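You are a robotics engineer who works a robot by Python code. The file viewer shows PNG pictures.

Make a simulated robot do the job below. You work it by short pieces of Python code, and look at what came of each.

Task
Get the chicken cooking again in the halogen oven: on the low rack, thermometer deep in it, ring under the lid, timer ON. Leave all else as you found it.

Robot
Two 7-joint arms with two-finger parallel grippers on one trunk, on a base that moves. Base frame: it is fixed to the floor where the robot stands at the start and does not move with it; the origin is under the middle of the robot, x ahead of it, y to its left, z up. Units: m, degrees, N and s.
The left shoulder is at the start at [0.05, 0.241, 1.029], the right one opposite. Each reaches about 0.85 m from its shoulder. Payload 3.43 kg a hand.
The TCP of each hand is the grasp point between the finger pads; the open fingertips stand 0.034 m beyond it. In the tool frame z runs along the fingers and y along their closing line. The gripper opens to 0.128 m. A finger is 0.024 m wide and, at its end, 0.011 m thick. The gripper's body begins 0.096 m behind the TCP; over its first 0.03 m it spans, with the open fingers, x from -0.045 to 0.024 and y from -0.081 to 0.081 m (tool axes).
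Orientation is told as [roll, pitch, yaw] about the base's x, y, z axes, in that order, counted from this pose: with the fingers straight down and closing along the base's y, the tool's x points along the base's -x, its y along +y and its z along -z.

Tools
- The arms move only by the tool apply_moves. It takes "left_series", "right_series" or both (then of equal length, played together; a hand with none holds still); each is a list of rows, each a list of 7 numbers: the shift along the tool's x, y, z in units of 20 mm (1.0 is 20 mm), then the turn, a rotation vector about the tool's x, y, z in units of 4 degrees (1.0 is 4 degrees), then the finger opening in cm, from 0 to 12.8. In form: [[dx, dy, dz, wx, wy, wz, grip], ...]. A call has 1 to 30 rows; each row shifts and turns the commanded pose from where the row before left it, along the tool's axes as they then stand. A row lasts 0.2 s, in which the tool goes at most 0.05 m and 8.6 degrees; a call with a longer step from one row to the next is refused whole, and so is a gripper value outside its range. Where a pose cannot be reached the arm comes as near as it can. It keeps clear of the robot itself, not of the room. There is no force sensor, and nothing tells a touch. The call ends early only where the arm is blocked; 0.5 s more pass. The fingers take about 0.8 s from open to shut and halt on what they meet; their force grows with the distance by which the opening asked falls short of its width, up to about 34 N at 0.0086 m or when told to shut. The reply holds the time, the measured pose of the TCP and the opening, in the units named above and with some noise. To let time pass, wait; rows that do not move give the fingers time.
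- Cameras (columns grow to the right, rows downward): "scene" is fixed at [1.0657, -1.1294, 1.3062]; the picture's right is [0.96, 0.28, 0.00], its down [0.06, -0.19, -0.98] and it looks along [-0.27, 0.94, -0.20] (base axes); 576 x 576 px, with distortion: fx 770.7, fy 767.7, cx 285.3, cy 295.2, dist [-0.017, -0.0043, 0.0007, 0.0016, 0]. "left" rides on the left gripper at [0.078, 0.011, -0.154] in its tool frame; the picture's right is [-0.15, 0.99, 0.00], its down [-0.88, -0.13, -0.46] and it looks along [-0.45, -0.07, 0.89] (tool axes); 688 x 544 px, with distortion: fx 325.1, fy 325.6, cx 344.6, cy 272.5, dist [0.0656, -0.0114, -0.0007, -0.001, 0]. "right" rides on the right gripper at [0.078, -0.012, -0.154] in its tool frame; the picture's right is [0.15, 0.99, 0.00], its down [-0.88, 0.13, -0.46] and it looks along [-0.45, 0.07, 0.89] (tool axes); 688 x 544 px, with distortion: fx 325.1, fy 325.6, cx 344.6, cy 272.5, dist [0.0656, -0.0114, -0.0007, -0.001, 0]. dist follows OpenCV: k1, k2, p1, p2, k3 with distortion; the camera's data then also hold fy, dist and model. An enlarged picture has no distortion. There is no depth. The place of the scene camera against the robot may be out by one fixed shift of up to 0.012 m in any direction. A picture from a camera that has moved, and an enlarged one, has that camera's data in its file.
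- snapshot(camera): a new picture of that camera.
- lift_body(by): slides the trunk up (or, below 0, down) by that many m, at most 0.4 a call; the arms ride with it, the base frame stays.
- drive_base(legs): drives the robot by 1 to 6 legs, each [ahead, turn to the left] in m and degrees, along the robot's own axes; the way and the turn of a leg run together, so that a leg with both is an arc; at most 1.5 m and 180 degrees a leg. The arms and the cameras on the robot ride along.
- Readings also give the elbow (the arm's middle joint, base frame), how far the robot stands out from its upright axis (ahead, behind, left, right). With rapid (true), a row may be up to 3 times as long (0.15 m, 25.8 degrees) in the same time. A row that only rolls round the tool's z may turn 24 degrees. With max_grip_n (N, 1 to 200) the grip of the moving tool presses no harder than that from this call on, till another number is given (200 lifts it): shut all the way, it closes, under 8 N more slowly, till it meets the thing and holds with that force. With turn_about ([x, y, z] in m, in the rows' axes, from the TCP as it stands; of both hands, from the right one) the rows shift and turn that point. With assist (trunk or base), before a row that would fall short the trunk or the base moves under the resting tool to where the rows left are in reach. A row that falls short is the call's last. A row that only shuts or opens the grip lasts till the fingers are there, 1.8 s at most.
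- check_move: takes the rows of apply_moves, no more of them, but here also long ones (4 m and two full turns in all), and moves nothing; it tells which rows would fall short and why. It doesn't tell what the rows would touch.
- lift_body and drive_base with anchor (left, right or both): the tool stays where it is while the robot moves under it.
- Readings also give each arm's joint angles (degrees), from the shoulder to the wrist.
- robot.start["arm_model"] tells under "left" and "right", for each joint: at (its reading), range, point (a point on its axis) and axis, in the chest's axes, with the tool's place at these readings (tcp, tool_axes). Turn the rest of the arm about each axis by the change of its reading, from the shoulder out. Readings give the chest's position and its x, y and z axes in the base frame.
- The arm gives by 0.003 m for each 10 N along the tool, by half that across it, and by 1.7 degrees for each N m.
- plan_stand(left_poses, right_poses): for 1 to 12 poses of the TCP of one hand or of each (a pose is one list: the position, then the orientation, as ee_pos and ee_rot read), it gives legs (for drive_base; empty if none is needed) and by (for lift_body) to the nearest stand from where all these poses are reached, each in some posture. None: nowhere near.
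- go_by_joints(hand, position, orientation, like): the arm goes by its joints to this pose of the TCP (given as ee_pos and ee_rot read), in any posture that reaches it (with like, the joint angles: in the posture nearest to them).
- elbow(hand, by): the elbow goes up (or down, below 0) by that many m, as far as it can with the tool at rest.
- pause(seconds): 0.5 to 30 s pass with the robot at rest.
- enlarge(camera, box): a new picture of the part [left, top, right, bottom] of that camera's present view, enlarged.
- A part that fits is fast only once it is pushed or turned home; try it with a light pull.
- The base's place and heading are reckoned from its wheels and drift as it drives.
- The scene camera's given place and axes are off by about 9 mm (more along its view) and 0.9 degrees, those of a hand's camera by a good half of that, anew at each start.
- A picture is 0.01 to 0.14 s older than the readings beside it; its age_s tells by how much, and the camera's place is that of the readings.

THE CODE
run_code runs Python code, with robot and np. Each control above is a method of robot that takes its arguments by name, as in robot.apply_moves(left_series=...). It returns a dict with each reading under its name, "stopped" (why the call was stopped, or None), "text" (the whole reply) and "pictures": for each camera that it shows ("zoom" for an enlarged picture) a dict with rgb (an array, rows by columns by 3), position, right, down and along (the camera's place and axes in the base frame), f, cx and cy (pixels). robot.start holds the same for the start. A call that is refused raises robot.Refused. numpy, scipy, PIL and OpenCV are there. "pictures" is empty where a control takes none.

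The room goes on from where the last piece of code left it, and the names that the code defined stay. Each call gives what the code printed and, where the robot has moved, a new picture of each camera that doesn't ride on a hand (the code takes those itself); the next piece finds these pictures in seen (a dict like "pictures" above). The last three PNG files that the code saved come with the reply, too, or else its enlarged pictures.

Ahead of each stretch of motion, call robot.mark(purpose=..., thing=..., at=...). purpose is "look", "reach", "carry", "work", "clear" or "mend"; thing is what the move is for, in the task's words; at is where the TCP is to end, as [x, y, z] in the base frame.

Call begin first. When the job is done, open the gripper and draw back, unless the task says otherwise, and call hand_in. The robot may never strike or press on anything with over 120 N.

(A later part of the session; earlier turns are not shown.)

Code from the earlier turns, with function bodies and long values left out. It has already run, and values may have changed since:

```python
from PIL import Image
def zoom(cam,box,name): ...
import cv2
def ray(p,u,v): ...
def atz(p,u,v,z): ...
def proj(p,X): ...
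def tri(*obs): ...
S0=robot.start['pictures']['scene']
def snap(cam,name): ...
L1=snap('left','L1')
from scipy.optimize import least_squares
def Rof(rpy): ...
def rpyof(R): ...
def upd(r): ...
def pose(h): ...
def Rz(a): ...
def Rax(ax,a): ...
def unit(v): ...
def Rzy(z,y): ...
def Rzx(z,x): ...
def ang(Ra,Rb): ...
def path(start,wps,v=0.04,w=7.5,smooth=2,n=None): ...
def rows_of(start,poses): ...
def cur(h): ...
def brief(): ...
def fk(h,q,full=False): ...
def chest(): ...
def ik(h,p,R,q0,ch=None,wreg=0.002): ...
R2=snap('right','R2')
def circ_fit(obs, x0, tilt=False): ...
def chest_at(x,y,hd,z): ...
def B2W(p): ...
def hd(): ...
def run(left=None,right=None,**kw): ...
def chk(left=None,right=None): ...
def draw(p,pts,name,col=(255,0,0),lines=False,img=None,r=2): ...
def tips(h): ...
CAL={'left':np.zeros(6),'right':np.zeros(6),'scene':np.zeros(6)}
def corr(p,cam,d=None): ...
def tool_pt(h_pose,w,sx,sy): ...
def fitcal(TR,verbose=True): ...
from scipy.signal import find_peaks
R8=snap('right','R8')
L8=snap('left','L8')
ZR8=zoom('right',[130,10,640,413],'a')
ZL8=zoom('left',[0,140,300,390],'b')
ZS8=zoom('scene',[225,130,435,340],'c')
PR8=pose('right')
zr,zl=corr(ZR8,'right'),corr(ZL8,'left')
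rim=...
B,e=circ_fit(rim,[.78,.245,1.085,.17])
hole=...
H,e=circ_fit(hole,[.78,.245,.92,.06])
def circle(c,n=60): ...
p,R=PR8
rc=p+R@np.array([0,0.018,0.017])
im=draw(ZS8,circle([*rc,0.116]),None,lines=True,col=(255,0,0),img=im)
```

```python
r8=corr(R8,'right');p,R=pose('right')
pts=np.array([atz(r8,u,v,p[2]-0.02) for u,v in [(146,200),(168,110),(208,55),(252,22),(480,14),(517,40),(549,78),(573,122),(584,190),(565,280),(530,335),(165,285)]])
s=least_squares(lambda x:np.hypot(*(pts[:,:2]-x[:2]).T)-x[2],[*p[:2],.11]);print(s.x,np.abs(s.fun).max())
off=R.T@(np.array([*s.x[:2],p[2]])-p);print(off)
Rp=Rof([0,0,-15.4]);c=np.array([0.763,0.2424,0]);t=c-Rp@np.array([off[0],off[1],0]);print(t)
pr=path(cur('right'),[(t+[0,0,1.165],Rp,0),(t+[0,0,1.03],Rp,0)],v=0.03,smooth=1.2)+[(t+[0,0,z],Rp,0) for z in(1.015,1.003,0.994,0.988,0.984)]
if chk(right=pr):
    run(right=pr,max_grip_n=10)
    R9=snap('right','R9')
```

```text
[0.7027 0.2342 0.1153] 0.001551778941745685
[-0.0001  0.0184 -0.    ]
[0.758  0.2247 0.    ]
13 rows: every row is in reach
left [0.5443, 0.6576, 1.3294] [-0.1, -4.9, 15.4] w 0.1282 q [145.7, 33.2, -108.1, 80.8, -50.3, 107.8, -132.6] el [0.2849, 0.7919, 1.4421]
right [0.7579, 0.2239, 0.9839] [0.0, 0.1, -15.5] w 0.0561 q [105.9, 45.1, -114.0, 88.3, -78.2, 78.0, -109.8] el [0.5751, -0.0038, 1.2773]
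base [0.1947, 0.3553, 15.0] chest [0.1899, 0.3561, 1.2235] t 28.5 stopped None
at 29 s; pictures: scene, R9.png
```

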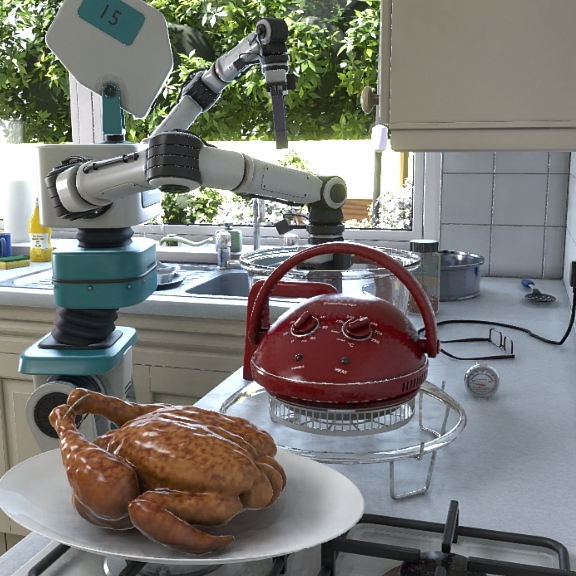

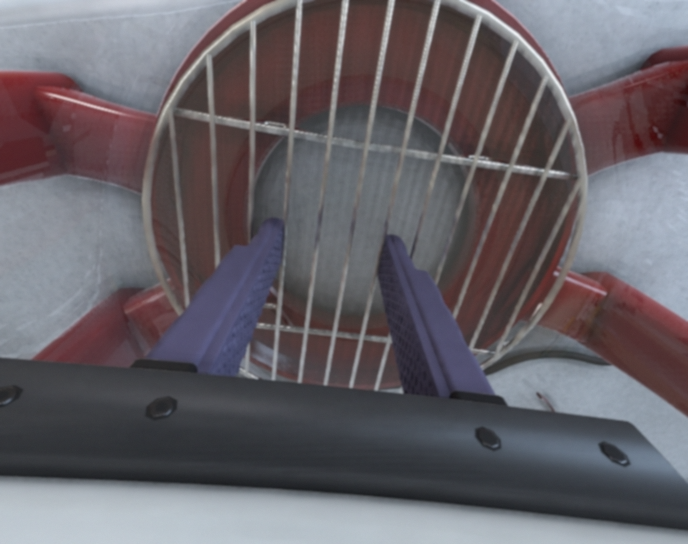

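```python
run(right=[(t+[0,0,z],Rp,0) for z in(0.9805,0.977)])
R10=snap('right','R10')
def shift(a,b,box):
    x0,y0,x1,y1=box
    A=cv2.cvtColor(a['rgb'],cv2.COLOR_RGB2GRAY)[y0:y1,x0:x1];Bm=cv2.cvtColor(b['rgb'],cv2.COLOR_RGB2GRAY)[y0:y1,x0:x1]
    return cv2.phaseCorrelate(A.astype(float),Bm.astype(float))
for P in (R8,R9,R10):
    g=P['rgb'].astype(float)[58:64].min(2).mean(0);pk,_=find_peaks(g,prominence=25);print(pk)
```

```text
left [0.5437, 0.6572, 1.3298] [-0.1, -4.9, 15.4] w 0.1282 q [145.7, 33.3, -108.1, 80.9, -50.3, 107.8, -132.6] el [0.2849, 0.7919, 1.4421]
right [0.7592, 0.2253, 0.9815] [0.0, -0.1, -15.5] w 0.0561 q [105.4, 45.1, -114.1, 88.3, -78.5, 77.5, -109.7] el [0.5731, -0.0024, 1.2767]
base [0.1947, 0.3553, 15.0] chest [0.1894, 0.3561, 1.2235] t 29.3 stopped None
[121 147 211 251 297 340 382 398 425 467 486 510 542 604]
[104 198 208 251 295 338 382 424 466 509 541 578 580 597 599]
[194 205 249 293 339 382 425 469 513 547 581]
at 29 s; pictures: scene, R10.png
```

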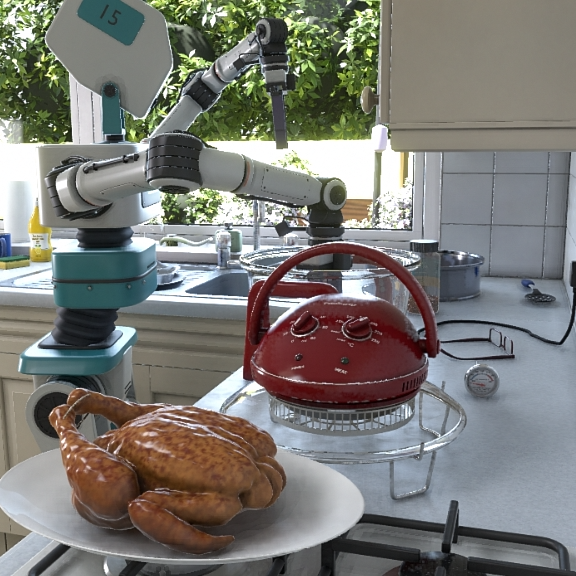

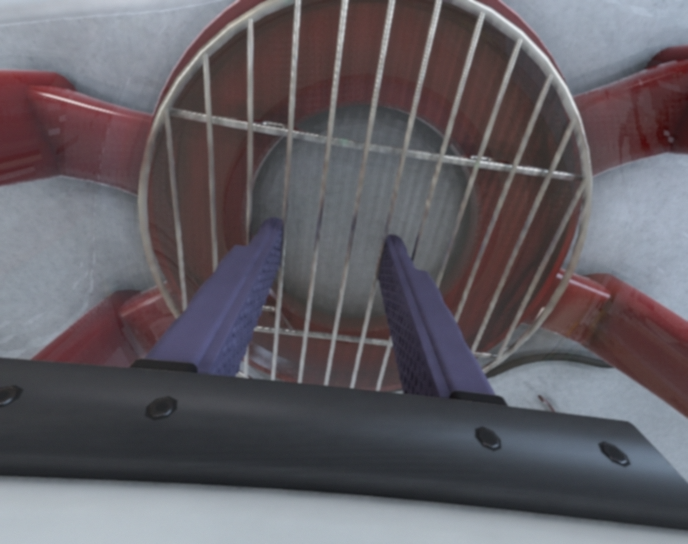

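```python
r2=corr(R2,'right');l1=corr(L1,'left')
CAL['scene']=np.array([0,0,0,0.0085,0.009,0.0])
s0=corr(S0,'scene')
print(proj(corr(ZS8,'scene'),rc))
print('legtip near',tri((s0,60,411),(r2,188.5,134)))
print('legtip far',tri((s0,78,395),(r2,202,135),))
for n,u,v,z in [('tail',214,115,.975),('neck',250,210,1.0),('bodyL',203,180,1.01),('bodyR',273,190,1.01),('thighR',278,158,1.0),('thighL',178,155,1.0),('wingR',292,173,.98),('plate1',185,63,.965),('plate2',270,227,.965),('plate3',157,105,.965),('plate4',315,190,.965)]:
    print(n,atz(r2,u,v,z))
a=zoom('scene',[30,370,310,570],'a')
Image.fromarray(R2['rgb'][50:240,140:330]).resize((760,760),Image.BICUBIC).save('b.png')
```

```text
[[194.7969 268.9886]]
legtip near (array([ 0.6681, -0.5198,  1.058 ]), array([0.0042, 0.0042]))
legtip far (array([ 0.67  , -0.4946,  1.0653]), array([0.0067, 0.0067]))
tail [ 0.6896 -0.5207  0.975 ]
neck [ 0.8861 -0.5486  1.    ]
bodyL [ 0.7869 -0.5933  1.01  ]
bodyR [ 0.8283 -0.4695  1.01  ]
thighR [ 0.7662 -0.4356  1.    ]
thighL [ 0.7358 -0.6125  1.    ]
wingR [ 0.8185 -0.4317  0.98  ]
plate1 [ 0.6156 -0.5244  0.965 ]
plate2 [ 0.9857 -0.5523  0.965 ]
plate3 [ 0.6661 -0.6123  0.965 ]
plate4 [ 0.8814 -0.4057  0.965 ]
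at 29 s; pictures: a.png, b.png
```

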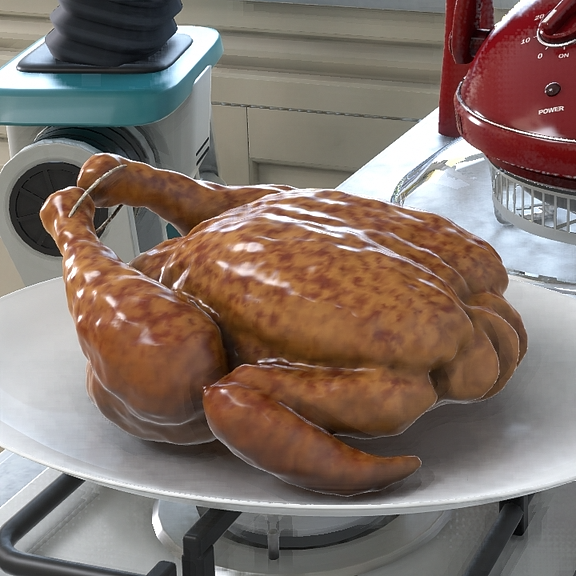

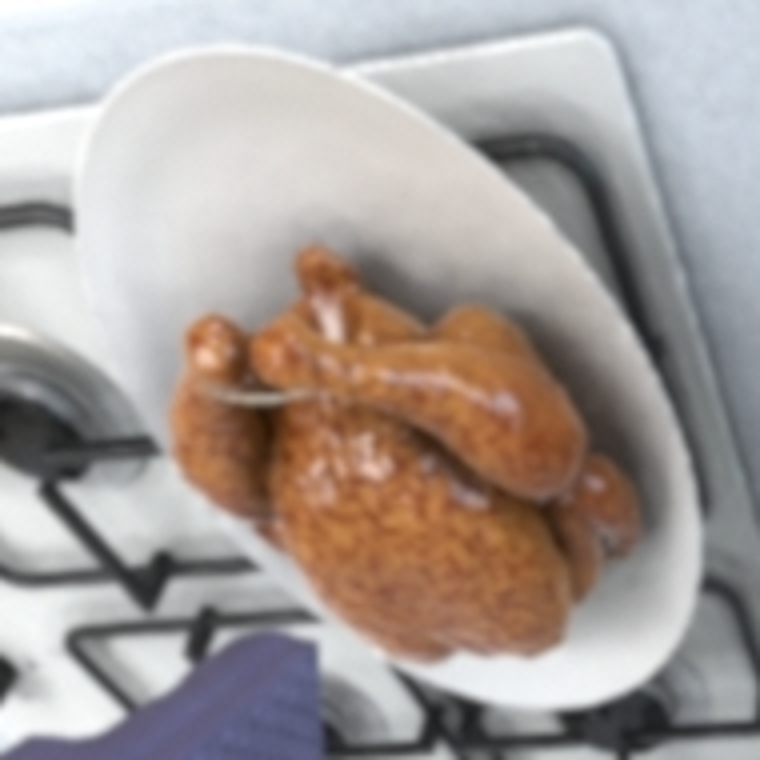

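```python
p,R=pose('right')
robot.mark(purpose="clear",thing="low rack",at=list(B2W([0.38,-0.2,1.31])))
run(right=[(p+[0,0,0.001],R,5.95)],max_grip_n=200)
p,R=pose('right')
pr=[(p+[0,0,0.008],R,5.95),(p+[0,0,0.025],R,5.95)]
pr+=path(pr[-1],[(p+[0,0,0.17],R,5.95),(B2W([0.38,-0.2,1.31]),Rof([0,-5,hd()]),12.8)],v=0.045,smooth=3)
if chk(right=pr):
    run(right=pr)
    R11=snap('right','R11')
```

```text
left [0.5441, 0.6571, 1.3288] [-0.1, -4.9, 15.4] w 0.1282 q [145.7, 33.2, -108.1, 80.8, -50.3, 107.8, -132.6] el [0.2849, 0.7919, 1.4421]
right [0.7584, 0.2241, 0.9774] [0.0, -0.1, -15.5] w 0.059 q [105.2, 45.1, -114.2, 88.5, -78.8, 77.2, -109.5] el [0.575, -0.0058, 1.2772]
base [0.1947, 0.3553, 15.0] chest [0.1902, 0.3561, 1.2233] t 30.2 stopped None
12 rows: every row is in reach
left [0.5439, 0.657, 1.3289] [-0.1, -4.9, 15.4] w 0.1282 q [145.8, 33.1, -108.1, 80.6, -50.3, 107.9, -132.7] el [0.2885, 0.7926, 1.4409]
right [0.6125, 0.2608, 1.3099] [-0.1, -5.3, 15.2] w 0.1281 q [142.7, 40.1, -99.2, 92.8, -52.1, 109.4, -123.6] el [0.4948, -0.0034, 1.4177]
base [0.1947, 0.3553, 15.0] chest [0.1911, 0.3556, 1.2226] t 33.2 stopped None
at 33 s; pictures: scene, R11.png
```

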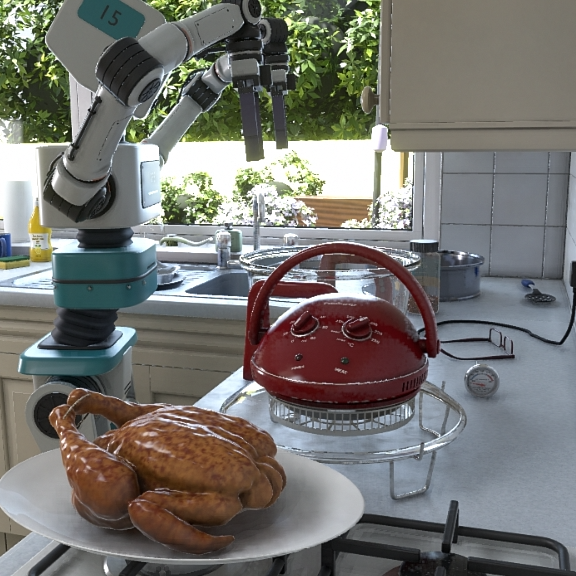

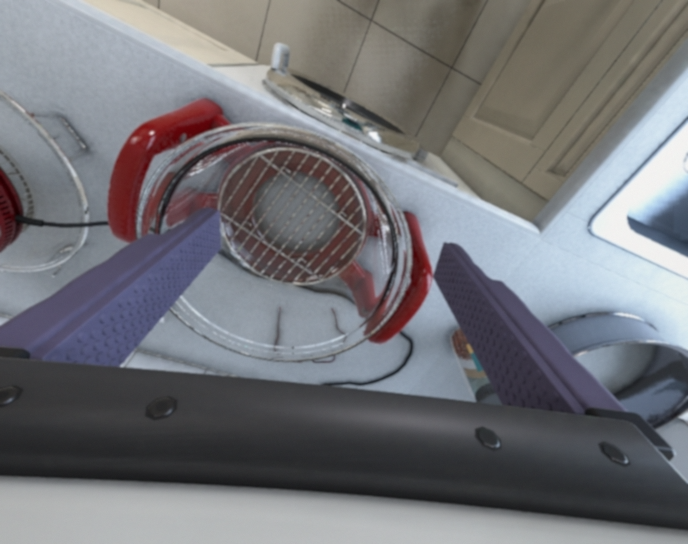

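```python
robot.mark(purpose="reach",thing="chicken",at=[0.80,-0.52,1.03])
r=upd(robot.drive_base(legs=[[0.11,-103],[0.41,0],[0.056,31]]));brief()
L12=snap('left','L12');R12=snap('right','R12')
```

```text
left [0.6633, -0.41, 1.3293] [-0.2, -5.0, -57.9] w 0.1282 q [145.7, 33.1, -107.9, 80.5, -50.4, 108.0, -132.6] el [0.7173, -0.1247, 1.4379]
right [0.3029, -0.5882, 1.3105] [0.0, -5.2, -58.1] w 0.1281 q [142.5, 40.0, -99.1, 92.7, -52.1, 109.5, -123.6] el [0.0205, -0.5552, 1.4194]
base [0.2724, -0.1524, -57.8] chest [0.273, -0.1557, 1.2226] t 42.0 stopped None
at 42 s; pictures: scene, L12.png, R12.png
```

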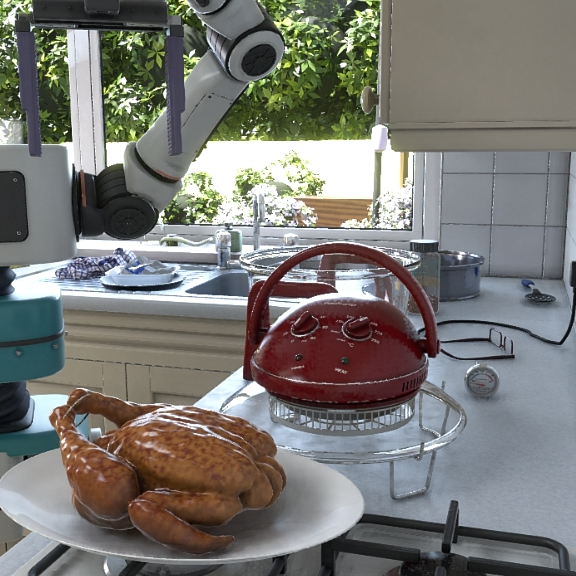

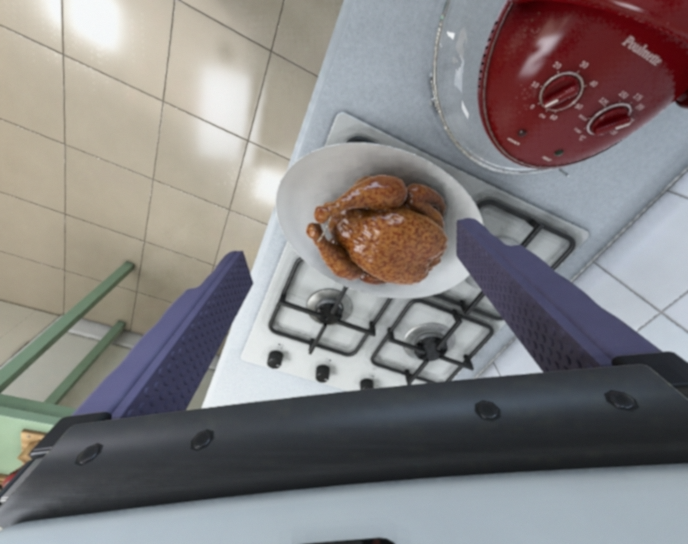

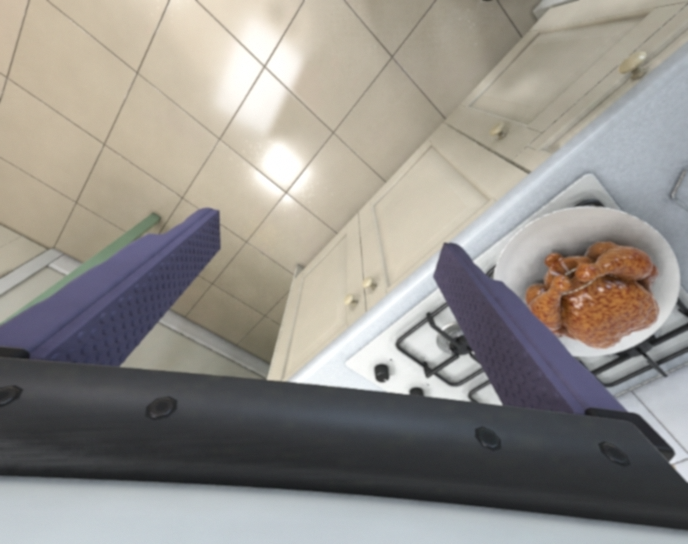

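```python
ZL12=zoom('left',[290,160,470,302],'ZL12')
ZR12=zoom('right',[505,225,675,360],'ZR12')
ZS12=zoom('scene',[30,330,310,576],'ZS12')
ZLd=zoom('left',[425,0,688,208],'ZLd')
ZSh=zoom('scene',[0,0,200,200],'ZSh')
PL12=pose('left');PR12=pose('right')
for n in('ZL12','ZR12','ZS12'): Image.open(n+'.png').save(n+'.png')
```

```text
at 42 s; pictures: ZL12.png, ZR12.png, ZS12.png
```

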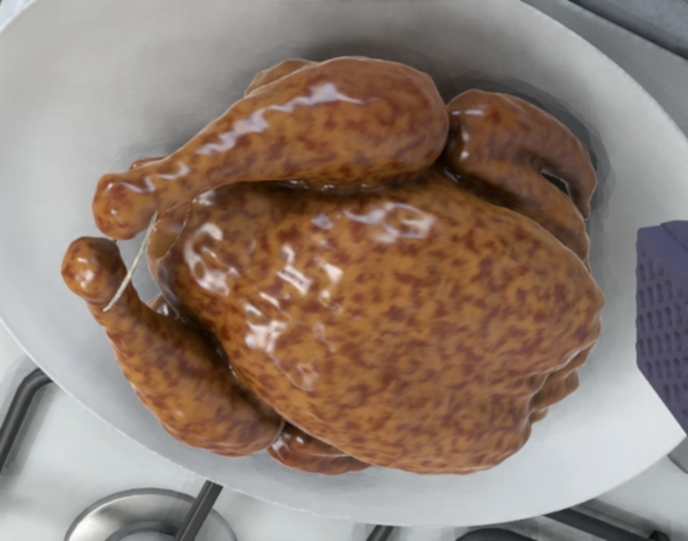

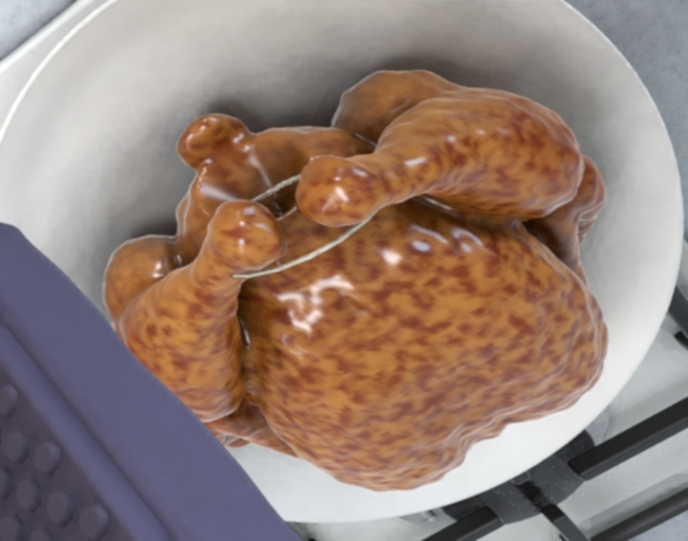

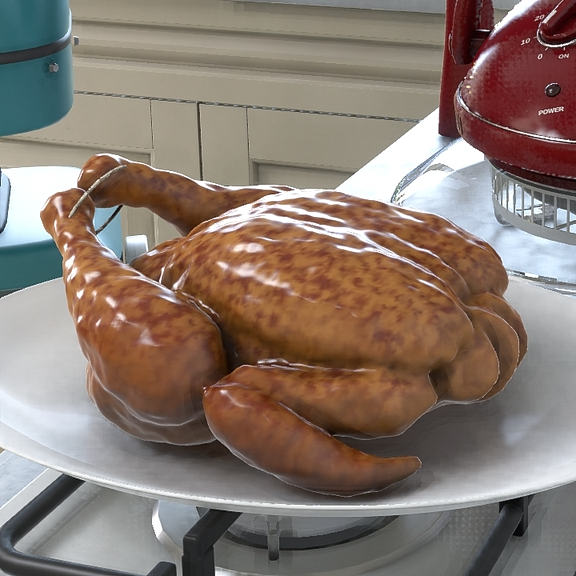

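```python
zl,zr=corr(ZL12,'left'),corr(ZR12,'right')
print('leg+',tri((zl,122,205),(zr,333,191)));print('leg-',tri((zl,92,268),(zr,246,234)))
print('neck notch',tri((zl,545,385),(zr,480,440)))
print('wing+',tri((zl,462,110),(zr,590,175)))
for n,u,v,z in[('body+',470,195,1.015),('body-',400,470,1.025),('shoulder+',603,300,1.02),('shoulder-',500,465,1.02),('thigh+',360,57,1.0),('thigh-',220,455,1.01),('tailend',150,255,1.02)]: print(n,atz(zl,u,v,z))
l12=corr(L12,'left');r12=corr(R12,'right')
print('hob corner',tri((l12,341,111),(r12,591,173)),tri((l12,240,359),(r12,346,364)),'knob',tri((l12,275,359),(r12,382,373)))
print('edge',atz(l12,345,0,.91),atz(l12,205,400,.91))
```

```text
leg+ (array([ 0.6649, -0.4883,  1.0581]), array([0.0001, 0.0001]))
leg- (array([ 0.6644, -0.5177,  1.0524]), array([0.0002, 0.0002]))
neck notch (array([ 0.8587, -0.5066,  1.0274]), array([0.003, 0.003]))
wing+ (array([ 0.7696, -0.4183,  1.0218]), array([0.0003, 0.0003]))
body+ [ 0.7913 -0.4474  1.015 ]
body- [ 0.8232 -0.5662  1.025 ]
shoulder+ [ 0.8611 -0.4634  1.02  ]
shoulder- [ 0.8642 -0.5491  1.02  ]
thigh+ [ 0.731  -0.4203  1.    ]
thigh- [ 0.7529 -0.5991  1.01  ]
tailend [ 0.6866 -0.5184  1.02  ]
hob corner (array([ 0.6452, -0.3783,  0.9165]), array([0.0003, 0.0003])) (array([ 0.6366, -0.9612,  0.9171]), array([0.0006, 0.0006])) knob (array([ 0.7111, -0.9189,  0.9278]), array([0.0002, 0.0002]))
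edge [ 0.6001 -0.2609  0.91  ] [ 0.5925 -1.1513  0.91  ]
at 42 s; pictures: none, as the robot has not moved
```

```python
Rc=Rof([0,0,-1])
pl=path(cur('left'),[(np.array([0.795,-0.505,1.17]),Rc,12.8)])
if chk(left=pl):
    run(left=pl)
    L13=snap('left','L13');ZL13=zoom('left',[200,110,510,385],'ZL13');PL13=pose('left')
    ZS13=zoom('scene',[60,150,340,450],'ZS13')
```

```text
9 rows: every row is in reach
left [0.7958, -0.5043, 1.1689] [0.2, 0.2, -1.3] w 0.1282 q [124.3, 26.6, -122.8, 57.7, -56.2, 94.3, -99.7] el [0.7375, -0.2101, 1.3703]
right [0.3028, -0.5884, 1.3104] [0.0, -5.2, -58.1] w 0.1281 q [142.5, 40.0, -99.1, 92.6, -52.1, 109.6, -123.6] el [0.0205, -0.5552, 1.4194]
base [0.2725, -0.1526, -57.8] chest [0.2728, -0.1559, 1.2221] t 44.2 stopped None
at 44 s; pictures: scene, L13.png, ZL13.png, ZS13.png
```

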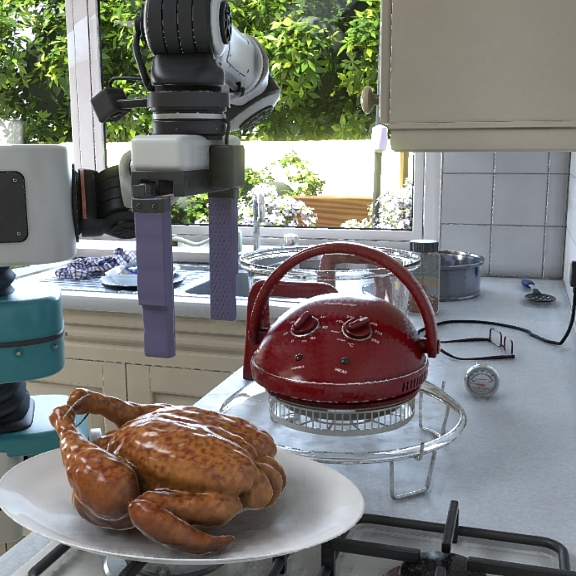

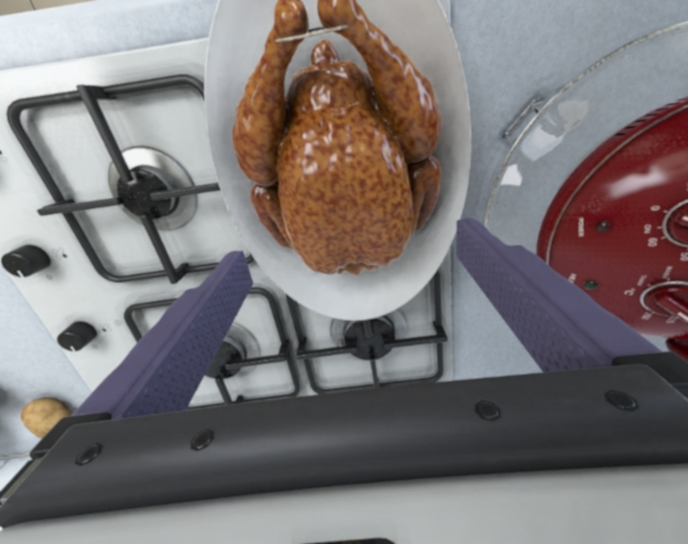

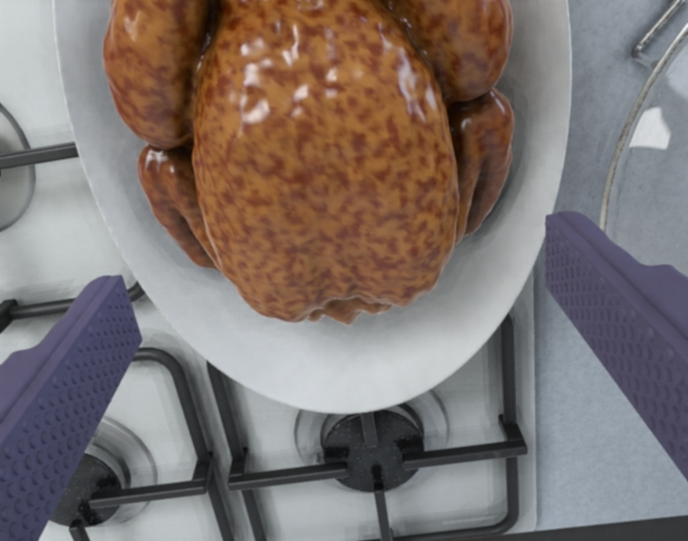

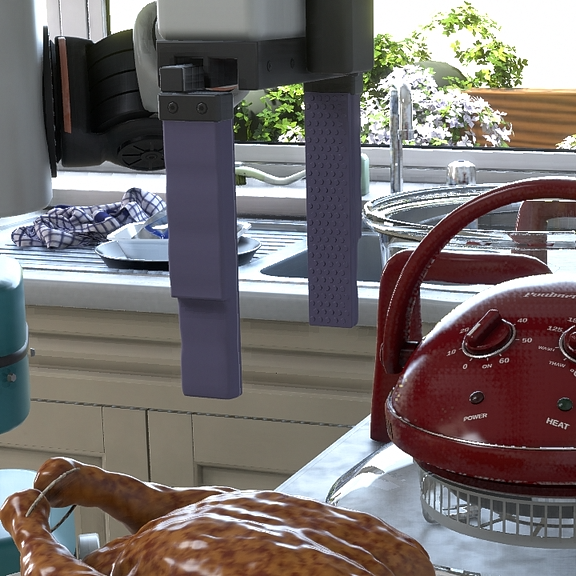

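```python
ZL13b=zoom('left',[170,0,520,285],'ZL13b')
from scipy.ndimage import uniform_filter,gaussian_filter,median_filter
def sample(p,X):
    sh=X.shape[:-1];Xc=X.reshape(-1,3)-np.array(p['position'])
    c=np.stack([Xc@np.array(p['right']),Xc@np.array(p['down']),Xc@np.array(p['along'])],1)
    u=(c[:,0]/c[:,2]*p['f']+p['cx']).reshape(sh).astype(np.float32);v=(c[:,1]/c[:,2]*p['f']+p['cy']).reshape(sh).astype(np.float32)
    im=p['rgb'].astype(np.float32)
    return cv2.remap(im,u,v,cv2.INTER_LINEAR)
def sweep(views,xs,ys,zs,win=11):
    Xg,Yg=np.meshgrid(xs,ys,indexing='ij');S=[]
    for z in zs:
        X=np.stack([Xg,Yg,np.full_like(Xg,z)],-1)
        I=[]
        for p in views:
            s=sample(p,X);g=np.log(s[...,1]+5)-0.7*np.log(s[...,2]+15)*0.5
            g=g-gaussian_filter(g,4);I.append(np.clip(g,-.15,.15))
        sc=[]
        for j in range(1,len(I)):
            a,b=I[0],I[j]
            sc.append(uniform_filter(a*b,win)/np.sqrt(uniform_filter(a*a,win)*uniform_filter(b*b,win)+1e-9))
        S.append(np.mean(sc,0))
    S=gaussian_filter(np.array(S),(0.7,1.5,1.5));return zs[S.argmax(0)],S.max(0)
xs=np.arange(0.64,0.90,0.001);ys=np.arange(-0.62,-0.39,0.001);zs=np.arange(0.95,1.09,0.0015)
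v13=corr(ZL13b,'left')
Hm,Sc=sweep([v13,corr(ZL12,'left'),corr(ZR12,'right')],xs,ys,zs,13)
for x in (0.74,0.76,0.78,0.79,0.80,0.81,0.82,0.83,0.84,0.85):
    i=int(round((x-0.64)/0.001));print(x,' '.join('%4d'%(Hm[i,j]*1000) if Sc[i,j]>0.45 else '   .' for j in range(35,200,8)))
print('y   ',' '.join('%4d'%(-ys[j]*1000) for j in range(35,200,8)))
Xg,Yg=np.meshgrid(xs,ys,indexing='ij')
orth=sample(v13,np.stack([Xg,Yg,np.full_like(Xg,1.02)],-1)).astype(np.uint8)
hm=cv2.applyColorMap(((Hm-.95)/.14*255).astype(np.uint8),cv2.COLORMAP_JET)[...,::-1]*(Sc>0.4)[...,None]
Image.fromarray(np.hstack([orth,hm.astype(np.uint8)])).resize((1380,780)).save('a.png')
for u,v in [(193,150),(197,190),(205,225),(217,265),(450,120),(457,170),(459,210),(453,250)]: print((u,v),atz(corr(ZL13,'left'),u,v,1.02),atz(corr(ZL13,'left'),u,v,1.03))
```

```text
0.74    .    .    .    .    .    .    .    .    . 1054 1054 1053    .    .    . 1033 1035    . 1041    .    .
0.76    .    . 1027 1032    .    .    .    .    .    .  964    .    .    .    .    .    .    . 1029 1027    .
0.78    .    .    . 1029    .    .    . 1057 1059 1059    . 1056 1018    .    .    .    .    .    . 1014 1014
0.79 1009    .    . 1029    .    .    . 1057    .    .    . 1054    .    .    .    .    . 1021 1017 1014    .
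0.8    .    .    .    .    .    .    .    . 1054 1054    .    .    . 1056    .    .    . 1021 1018 1012    .
0.81    .    .    .    .    .    .    .    .    .    .    .    .    .    .    .  996    .    .    .    .    .
0.82    .    .    . 1069    .    .    .    .    .  996    .    .    .    . 1048    .    .    .    .    .    .
0.83    .    .    .    .    .    .    .    .    .    .    .    .    .    . 1045 1044    .    .    .    .    .
0.84    .    . 1027 1030 1032    .    .    .    .    .  963  960    .    .    .    .    .    .  997    .    .
0.85    . 1033 1039 1029 1053 1056 1035    .    .    .    .    .    .    . 1080 1072    .    .    . 1011    .
y     585  577  569  561  552  544  536  528  520  512  504  496  488  480  472  464  456  448  440  432  424
(193, 150) [ 0.7715 -0.5639  1.02  ] [ 0.7697 -0.5615  1.03  ]
(197, 190) [ 0.7901 -0.5669  1.02  ] [ 0.7877 -0.5644  1.03  ]
(205, 225) [ 0.8076 -0.5674  1.02  ] [ 0.8046 -0.565   1.03  ]
(217, 265) [ 0.829  -0.5667  1.02  ] [ 0.8253 -0.5643  1.03  ]
(450, 120) [ 0.778  -0.4455  1.02  ] [ 0.776  -0.4471  1.03  ]
(457, 170) [ 0.8013 -0.4442  1.02  ] [ 0.7985 -0.4458  1.03  ]
(459, 210) [ 0.8209 -0.4447  1.02  ] [ 0.8174 -0.4463  1.03  ]
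(453, 250) [ 0.8409 -0.4492  1.02  ] [ 0.8368 -0.4507  1.03  ]
at 44 s; pictures: ZL13b.png, a.png
```

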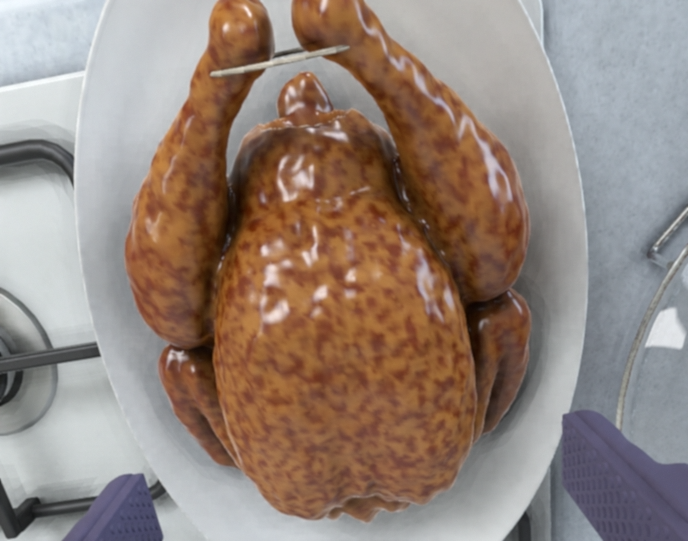

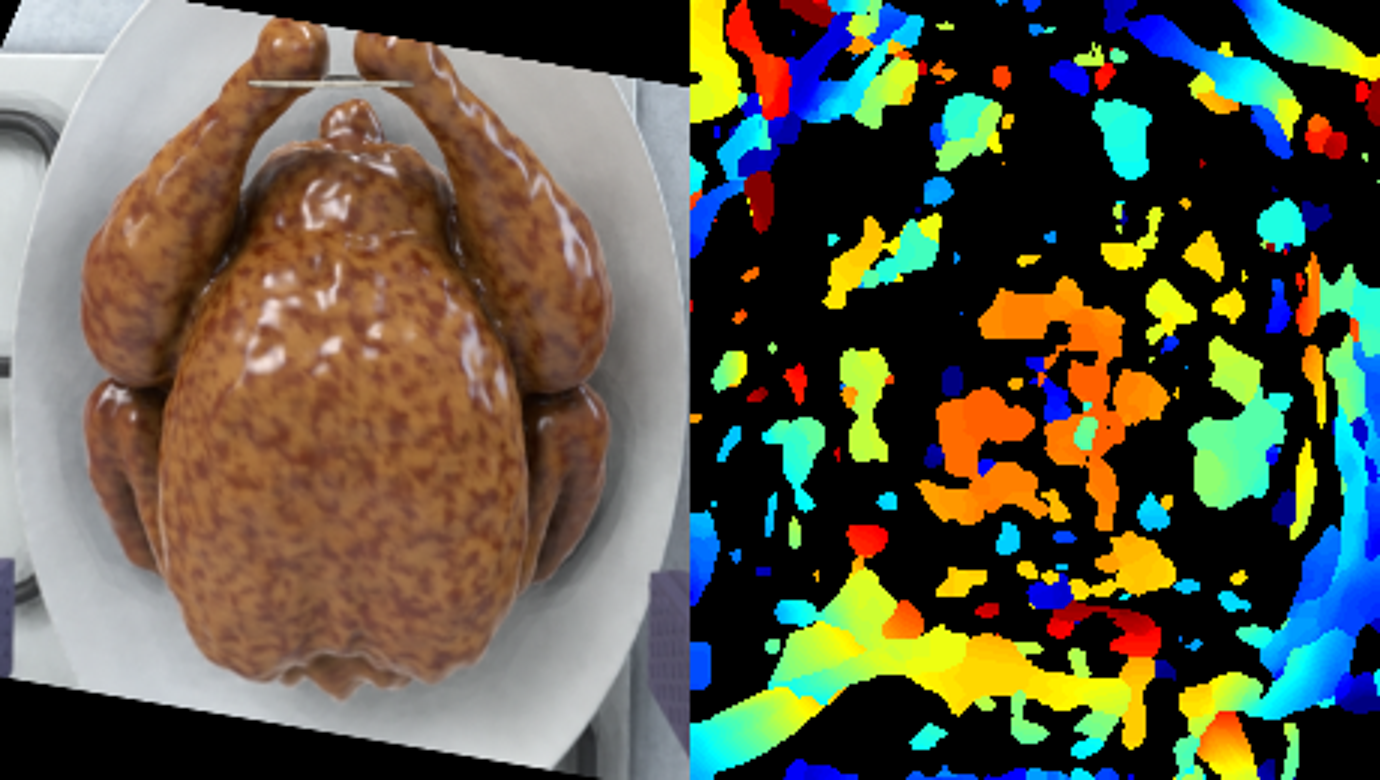

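```python
from scipy.optimize import minimize
def sweep1(ref,oth,xs,ys,zs,win=13):
    return sweep([ref,oth],xs,ys,zs,win)
def shifted(p,d):
    q=dict(p);q['position']=np.array(p['position'])+np.array(d);return q
xs2=np.arange(0.74,0.86,0.001);ys2=np.arange(-0.55,-0.45,0.001);zs2=np.arange(1.01,1.075,0.002)
for nm,o in (('L12',corr(ZL12,'left')),('R12',corr(ZR12,'right'))):
    b=np.array(o['position'])-np.array([0.79,-0.505,1.05]);c_=np.array(v13['position'])-np.array([0.79,-0.505,1.05]);n=unit(np.cross(b,c_))
    sc=[(sweep1(v13,shifted(o,n*k),xs2,ys2,zs2)[1].mean().round(3),k) for k in np.arange(-0.005,0.0051,0.001)]
    print(nm,[(float(a_),round(k,3)) for a_,k in sc])
    k=max(sc)[1];globals()['v'+nm]=shifted(o,n*k)
Hm,Sc=sweep([v13,vL12],xs,ys,zs,11)
for x in (0.74,0.76,0.78,0.79,0.80,0.81,0.82,0.83,0.84,0.85):
    i=int(round((x-0.64)/0.001));print(x,' '.join('%4d'%(Hm[i,j]*1000) if Sc[i,j]>0.5 else '   .' for j in range(115,205,4)))
print('y   ',' '.join('%4d'%(-ys[j]*1000) for j in range(115,205,4)))
hm=cv2.applyColorMap(((Hm-.95)/.14*255).astype(np.uint8),cv2.COLORMAP_JET)[...,::-1]*(Sc>0.5)[...,None]
Image.fromarray(hm.astype(np.uint8)).resize((690,780)).save('a.png')
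draw(corr(ZS13,'scene'),tips('left'),'b')
```

```text
L12 [(0.2919999957084656, np.float64(-0.005)), (0.3160000145435333, np.float64(-0.004)), (0.41999998688697815, np.float64(-0.003)), (0.6269999742507935, np.float64(-0.002)), (0.7400000095367432, np.float64(-0.001)), (0.5929999947547913, np.float64(0.0)), (0.3779999911785126, np.float64(0.001)), (0.3149999976158142, np.float64(0.002)), (0.3050000071525574, np.float64(0.003)), (0.30799999833106995, np.float64(0.004)), (0.3199999928474426, np.float64(0.005))]
R12 [(0.3100000023841858, np.float64(-0.005)), (0.3140000104904175, np.float64(-0.004)), (0.3499999940395355, np.float64(-0.003)), (0.4300000071525574, np.float64(-0.002)), (0.41600000858306885, np.float64(-0.001)), (0.33399999141693115, np.float64(0.0)), (0.3140000104904175, np.float64(0.001)), (0.3179999887943268, np.float64(0.002)), (0.3179999887943268, np.float64(0.003)), (0.32100000977516174, np.float64(0.004)), (0.3269999921321869, np.float64(0.005))]
0.74 1051 1050 1050 1050 1050 1048 1048 1047 1047 1039 1038 1038 1035 1035 1036 1041 1041 1039 1039 1038 1035 1033    .
0.76 1056 1054 1054 1054 1054 1054 1054 1054 1053 1048 1047 1080 1080 1080 1029 1029 1029 1029  961    .    .    .    .
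0.78 1054 1054 1054 1054 1054 1054 1056 1056 1054 1053 1050 1048 1047 1015 1017 1015 1014 1014 1014 1012 1072 1072 1083
0.79 1053 1053 1054 1054 1054 1054 1054 1054 1053 1051 1050 1048 1047    . 1021 1020 1017 1015 1012 1012 1011 1009 1083
0.8 1051 1051 1051 1051 1053 1053 1053 1053 1053 1051 1050 1047 1045 1023 1021 1021 1020 1015 1011 1009 1006 1003 1036
0.81 1048 1050 1050 1050 1050 1051 1051 1051 1050 1048 1047 1045 1044    .    . 1038 1038 1036 1003 1002 1000    .    .
0.82 1047 1047 1047 1047 1047 1047 1048 1048 1048 1047 1045 1044 1042 1039 1035 1035 1035  975  999  999  996    .  985
0.83 1041 1041 1041 1042 1044 1045 1045 1047 1047 1045 1044 1042 1039    .    . 1089 1081  997  996 1057 1056 1056  982
0.84 1038 1038 1038 1039 1041 1041 1041 1041 1041 1039 1038    .    .    .    .    . 1000 1000  999 1029    .  979  979
0.85 1033 1075 1057 1059    .    . 1035 1035 1035 1035 1033 1032    .    .    . 1006 1014 1012 1011 1008 1006  991  990
y     504  500  496  492  488  484  480  476  472  468  464  460  456  452  448  444  440  436  432  428  424  420  416
at 44 s; pictures: a.png, b.png
```

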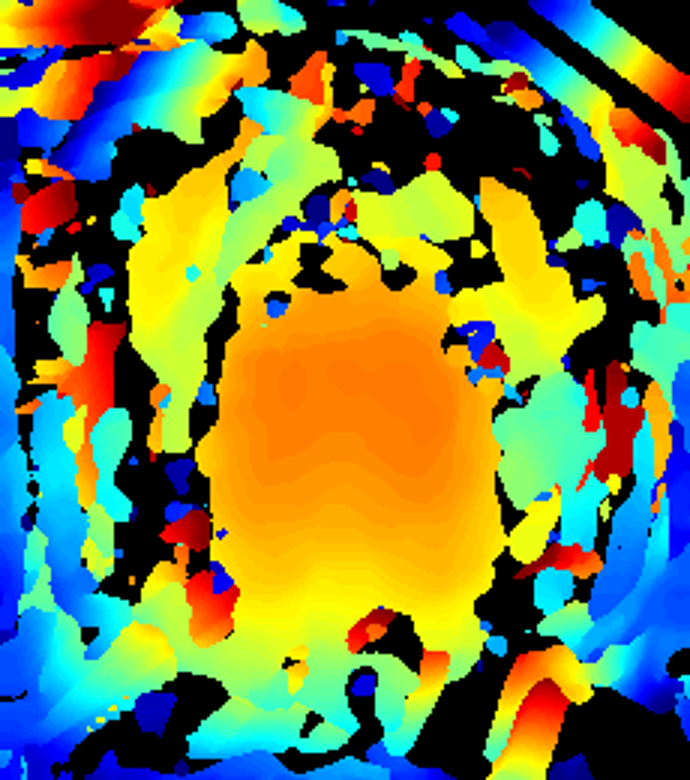

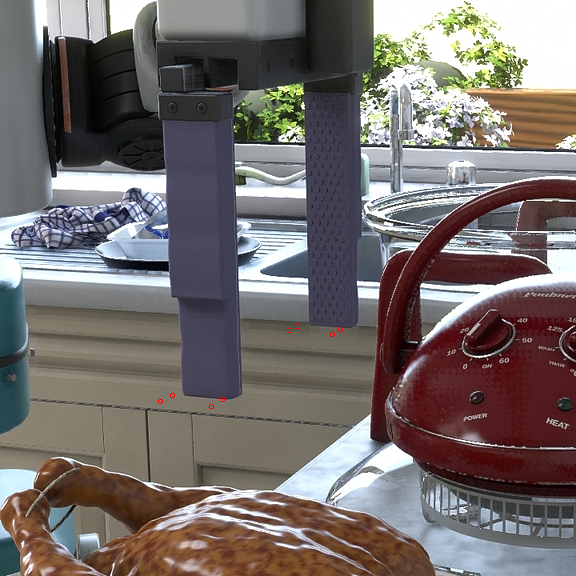

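```python
Rc=Rof([0,0,-0.5])
pl=path(cur('left'),[(np.array([0.783,-0.5053,1.11]),Rc,12.8),(np.array([0.783,-0.5053,1.075]),Rc,12.8)],v=0.03)+[(np.array([0.783,-0.5053,z]),Rc,12.8) for z in (1.063,1.055,1.05)]
robot.mark(purpose="reach",thing="chicken",at=[0.783,-0.505,1.05])
run(left=pl)
L14=snap('left','L14');ZS14=zoom('scene',[30,330,310,576],'ZS14')
```

```text
left [0.7824, -0.5057, 1.0515] [-0.3, -0.1, -0.3] w 0.1282 q [115.9, 31.4, -123.8, 71.7, -62.7, 79.3, -90.9] el [0.7635, -0.2057, 1.3314]
right [0.3029, -0.5884, 1.3104] [0.0, -5.1, -58.1] w 0.1281 q [142.4, 40.0, -99.1, 92.7, -52.1, 109.5, -123.6] el [0.0196, -0.5532, 1.4206]
base [0.2725, -0.1526, -57.8] chest [0.2729, -0.1559, 1.2231] t 46.2 stopped None
at 46 s; pictures: scene, L14.png, ZS14.png
```

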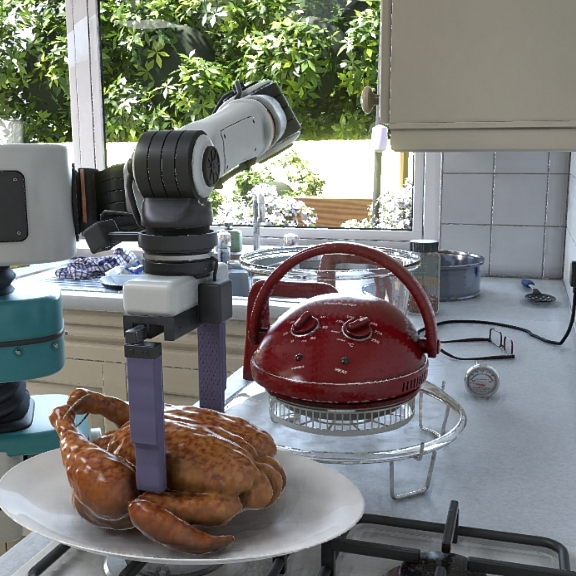

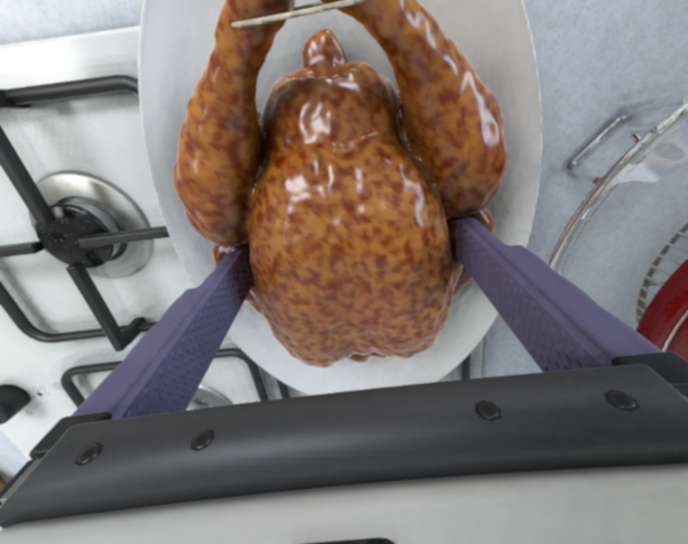

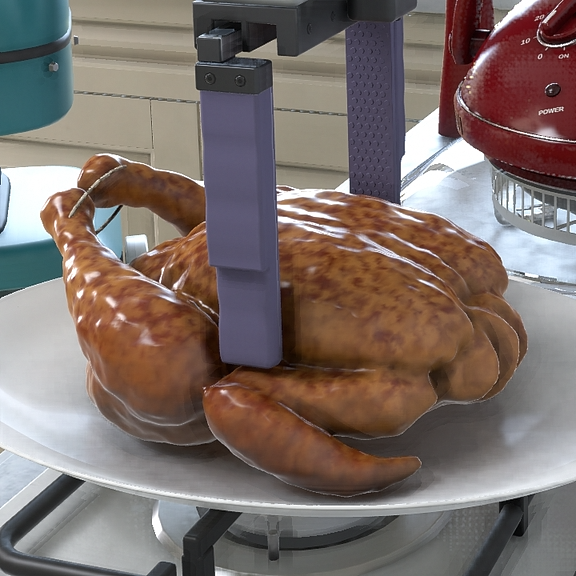

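```python
p,R=pose('left')
run(left=[(p,R,0)])
robot.mark(purpose="carry",thing="chicken",at=[0.763,0.242,1.07])
p,R=pose('left')
run(left=[(p+[0,0,dz],R,0) for dz in(0.003,0.009,0.016,0.022)])
L15=snap('left','L15');ZS15=zoom('scene',[30,330,310,576],'ZS15')
```

```text
left [0.784, -0.507, 1.0489] [0.1, 0.0, -0.3] w 0.1097 q [115.7, 31.1, -123.8, 71.3, -62.7, 79.5, -91.0] el [0.7589, -0.2089, 1.3335]
right [0.3037, -0.5891, 1.3097] [0.0, -5.1, -58.1] w 0.1281 q [142.4, 40.0, -99.1, 92.7, -52.1, 109.5, -123.6] el [0.0196, -0.5532, 1.4206]
base [0.2725, -0.1526, -57.8] chest [0.2723, -0.1577, 1.2236] t 47.4 stopped None
left [0.7831, -0.5047, 1.0735] [0.0, 0.0, -0.3] w 0.1093 q [117.6, 31.1, -122.7, 70.9, -62.1, 82.2, -91.0] el [0.7592, -0.2081, 1.3391]
right [0.3036, -0.5887, 1.3091] [0.0, -5.1, -58.1] w 0.1281 q [142.4, 40.0, -99.1, 92.7, -52.1, 109.5, -123.6] el [0.0196, -0.5532, 1.4206]
base [0.2724, -0.1526, -57.8] chest [0.2728, -0.1578, 1.2236] t 49.4 stopped None
at 49 s; pictures: scene, L15.png, ZS15.png
```

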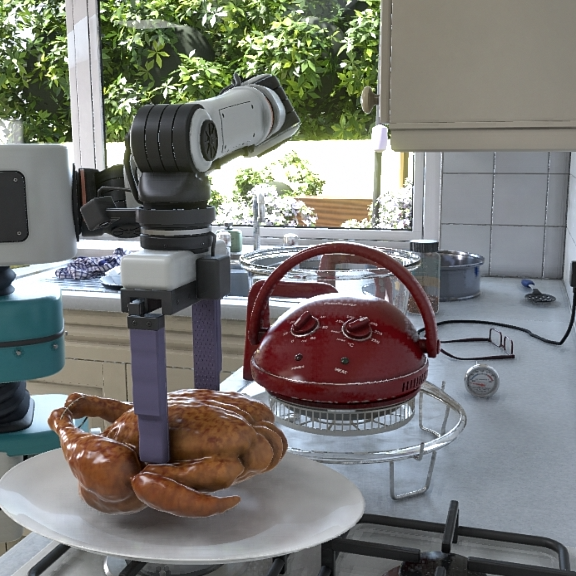

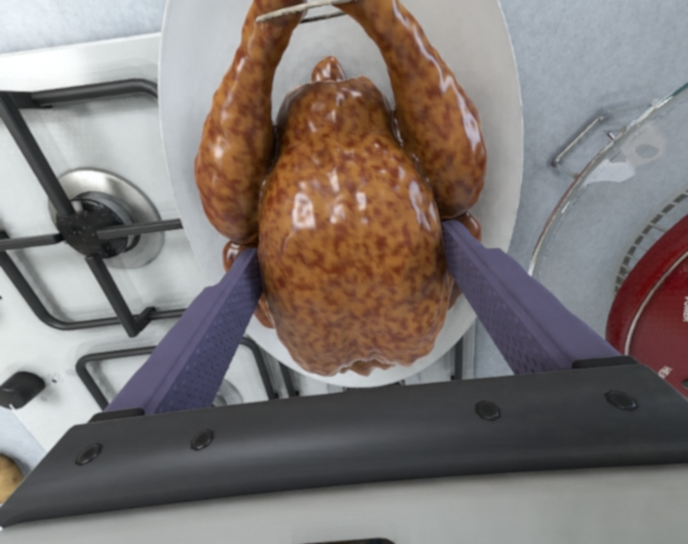

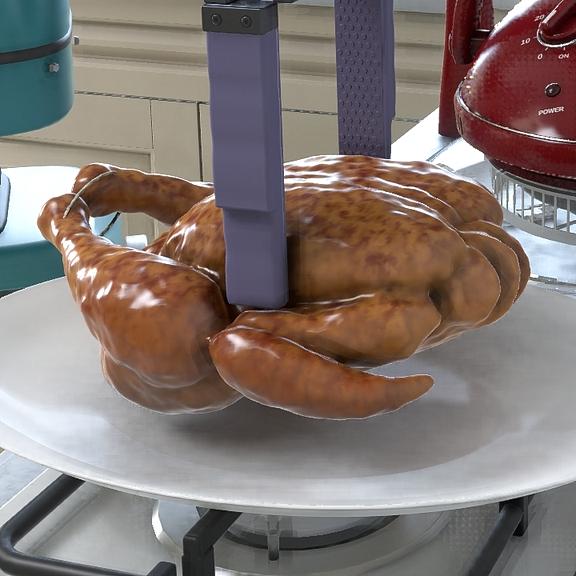

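```python
p,R=pose('left')
run(left=[(p+[0,0,dz],R,0) for dz in(0.004,0.012,0.022,0.031,0.037)])
L16=snap('left','L16');ZS16=zoom('scene',[30,300,310,576],'ZS16')
```

```text
left [0.7819, -0.5053, 1.11] [0.0, 0.1, -0.2] w 0.1087 q [120.0, 30.4, -120.9, 68.1, -60.9, 87.0, -92.2] el [0.7529, -0.2061, 1.353]
right [0.3038, -0.5887, 1.309] [0.0, -5.1, -58.1] w 0.1281 q [142.4, 40.0, -99.1, 92.7, -52.1, 109.5, -123.6] el [0.0196, -0.5532, 1.4206]
base [0.2725, -0.1526, -57.8] chest [0.2738, -0.1581, 1.223] t 50.8 stopped None
at 51 s; pictures: scene, L16.png, ZS16.png
```

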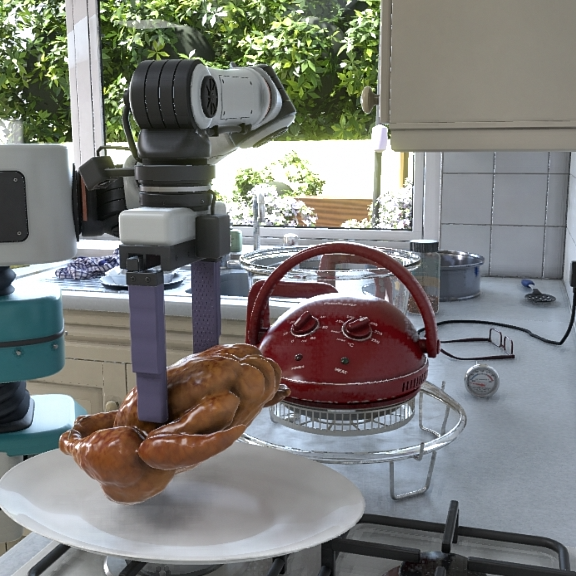

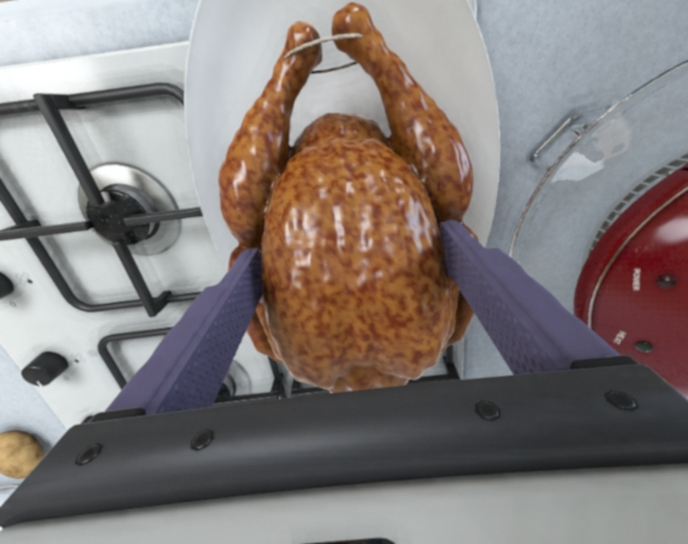

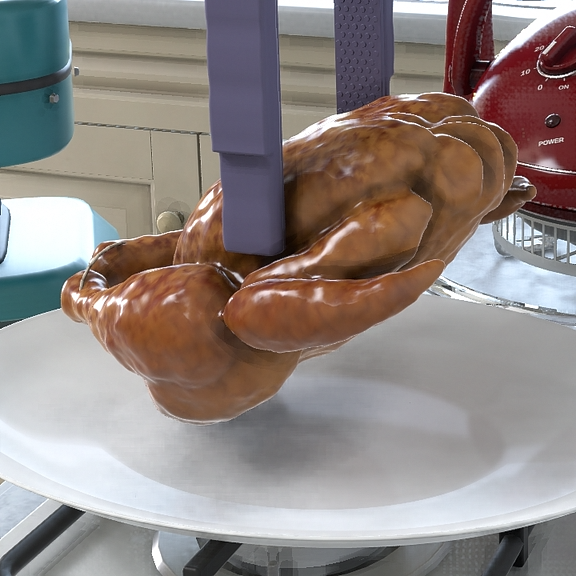

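```python
p,R=pose('left')
run(left=[(p+[0,0,dz],R,0) for dz in(0.004,0.012,0.02,0.025)])
L17=snap('left','L17');ZS17=zoom('scene',[30,270,310,550],'ZS17')
upd(robot.pause(seconds=2));brief()
L18=snap('left','L18');ZS18=zoom('scene',[30,270,310,550],'ZS18')
print(shift(L17,L18,(280,150,430,350)),shift(ZS17,ZS18,(300,100,500,300)))
```

```text
left [0.7827, -0.5051, 1.1354] [0.0, 0.2, -0.2] w 0.1083 q [121.5, 29.5, -119.8, 65.6, -60.1, 90.2, -93.1] el [0.7486, -0.2037, 1.3612]
right [0.3039, -0.5889, 1.309] [0.0, -5.1, -58.1] w 0.1281 q [142.4, 40.0, -99.1, 92.7, -52.1, 109.5, -123.6] el [0.0196, -0.5532, 1.4206]
base [0.2725, -0.1526, -57.8] chest [0.2739, -0.1582, 1.223] t 52.0 stopped None
left [0.7828, -0.5052, 1.1352] [0.0, 0.2, -0.2] w 0.1083 q [121.5, 29.6, -119.8, 65.7, -60.1, 90.2, -93.1] el [0.7486, -0.2037, 1.3612]
right [0.3039, -0.5889, 1.3089] [0.0, -5.1, -58.1] w 0.1281 q [142.4, 40.0, -99.1, 92.7, -52.1, 109.5, -123.6] el [0.0196, -0.5532, 1.4206]
base [0.2725, -0.1526, -57.8] chest [0.2739, -0.1582, 1.223] t 54.0 stopped None
((0.005801597685120896, -0.014050624245612653), 0.9903240665943941) ((-0.06716092809098484, 0.14563525787772846), 0.9913165582036334)
at 54 s; pictures: scene, ZS17.png, L18.png, ZS18.png
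```

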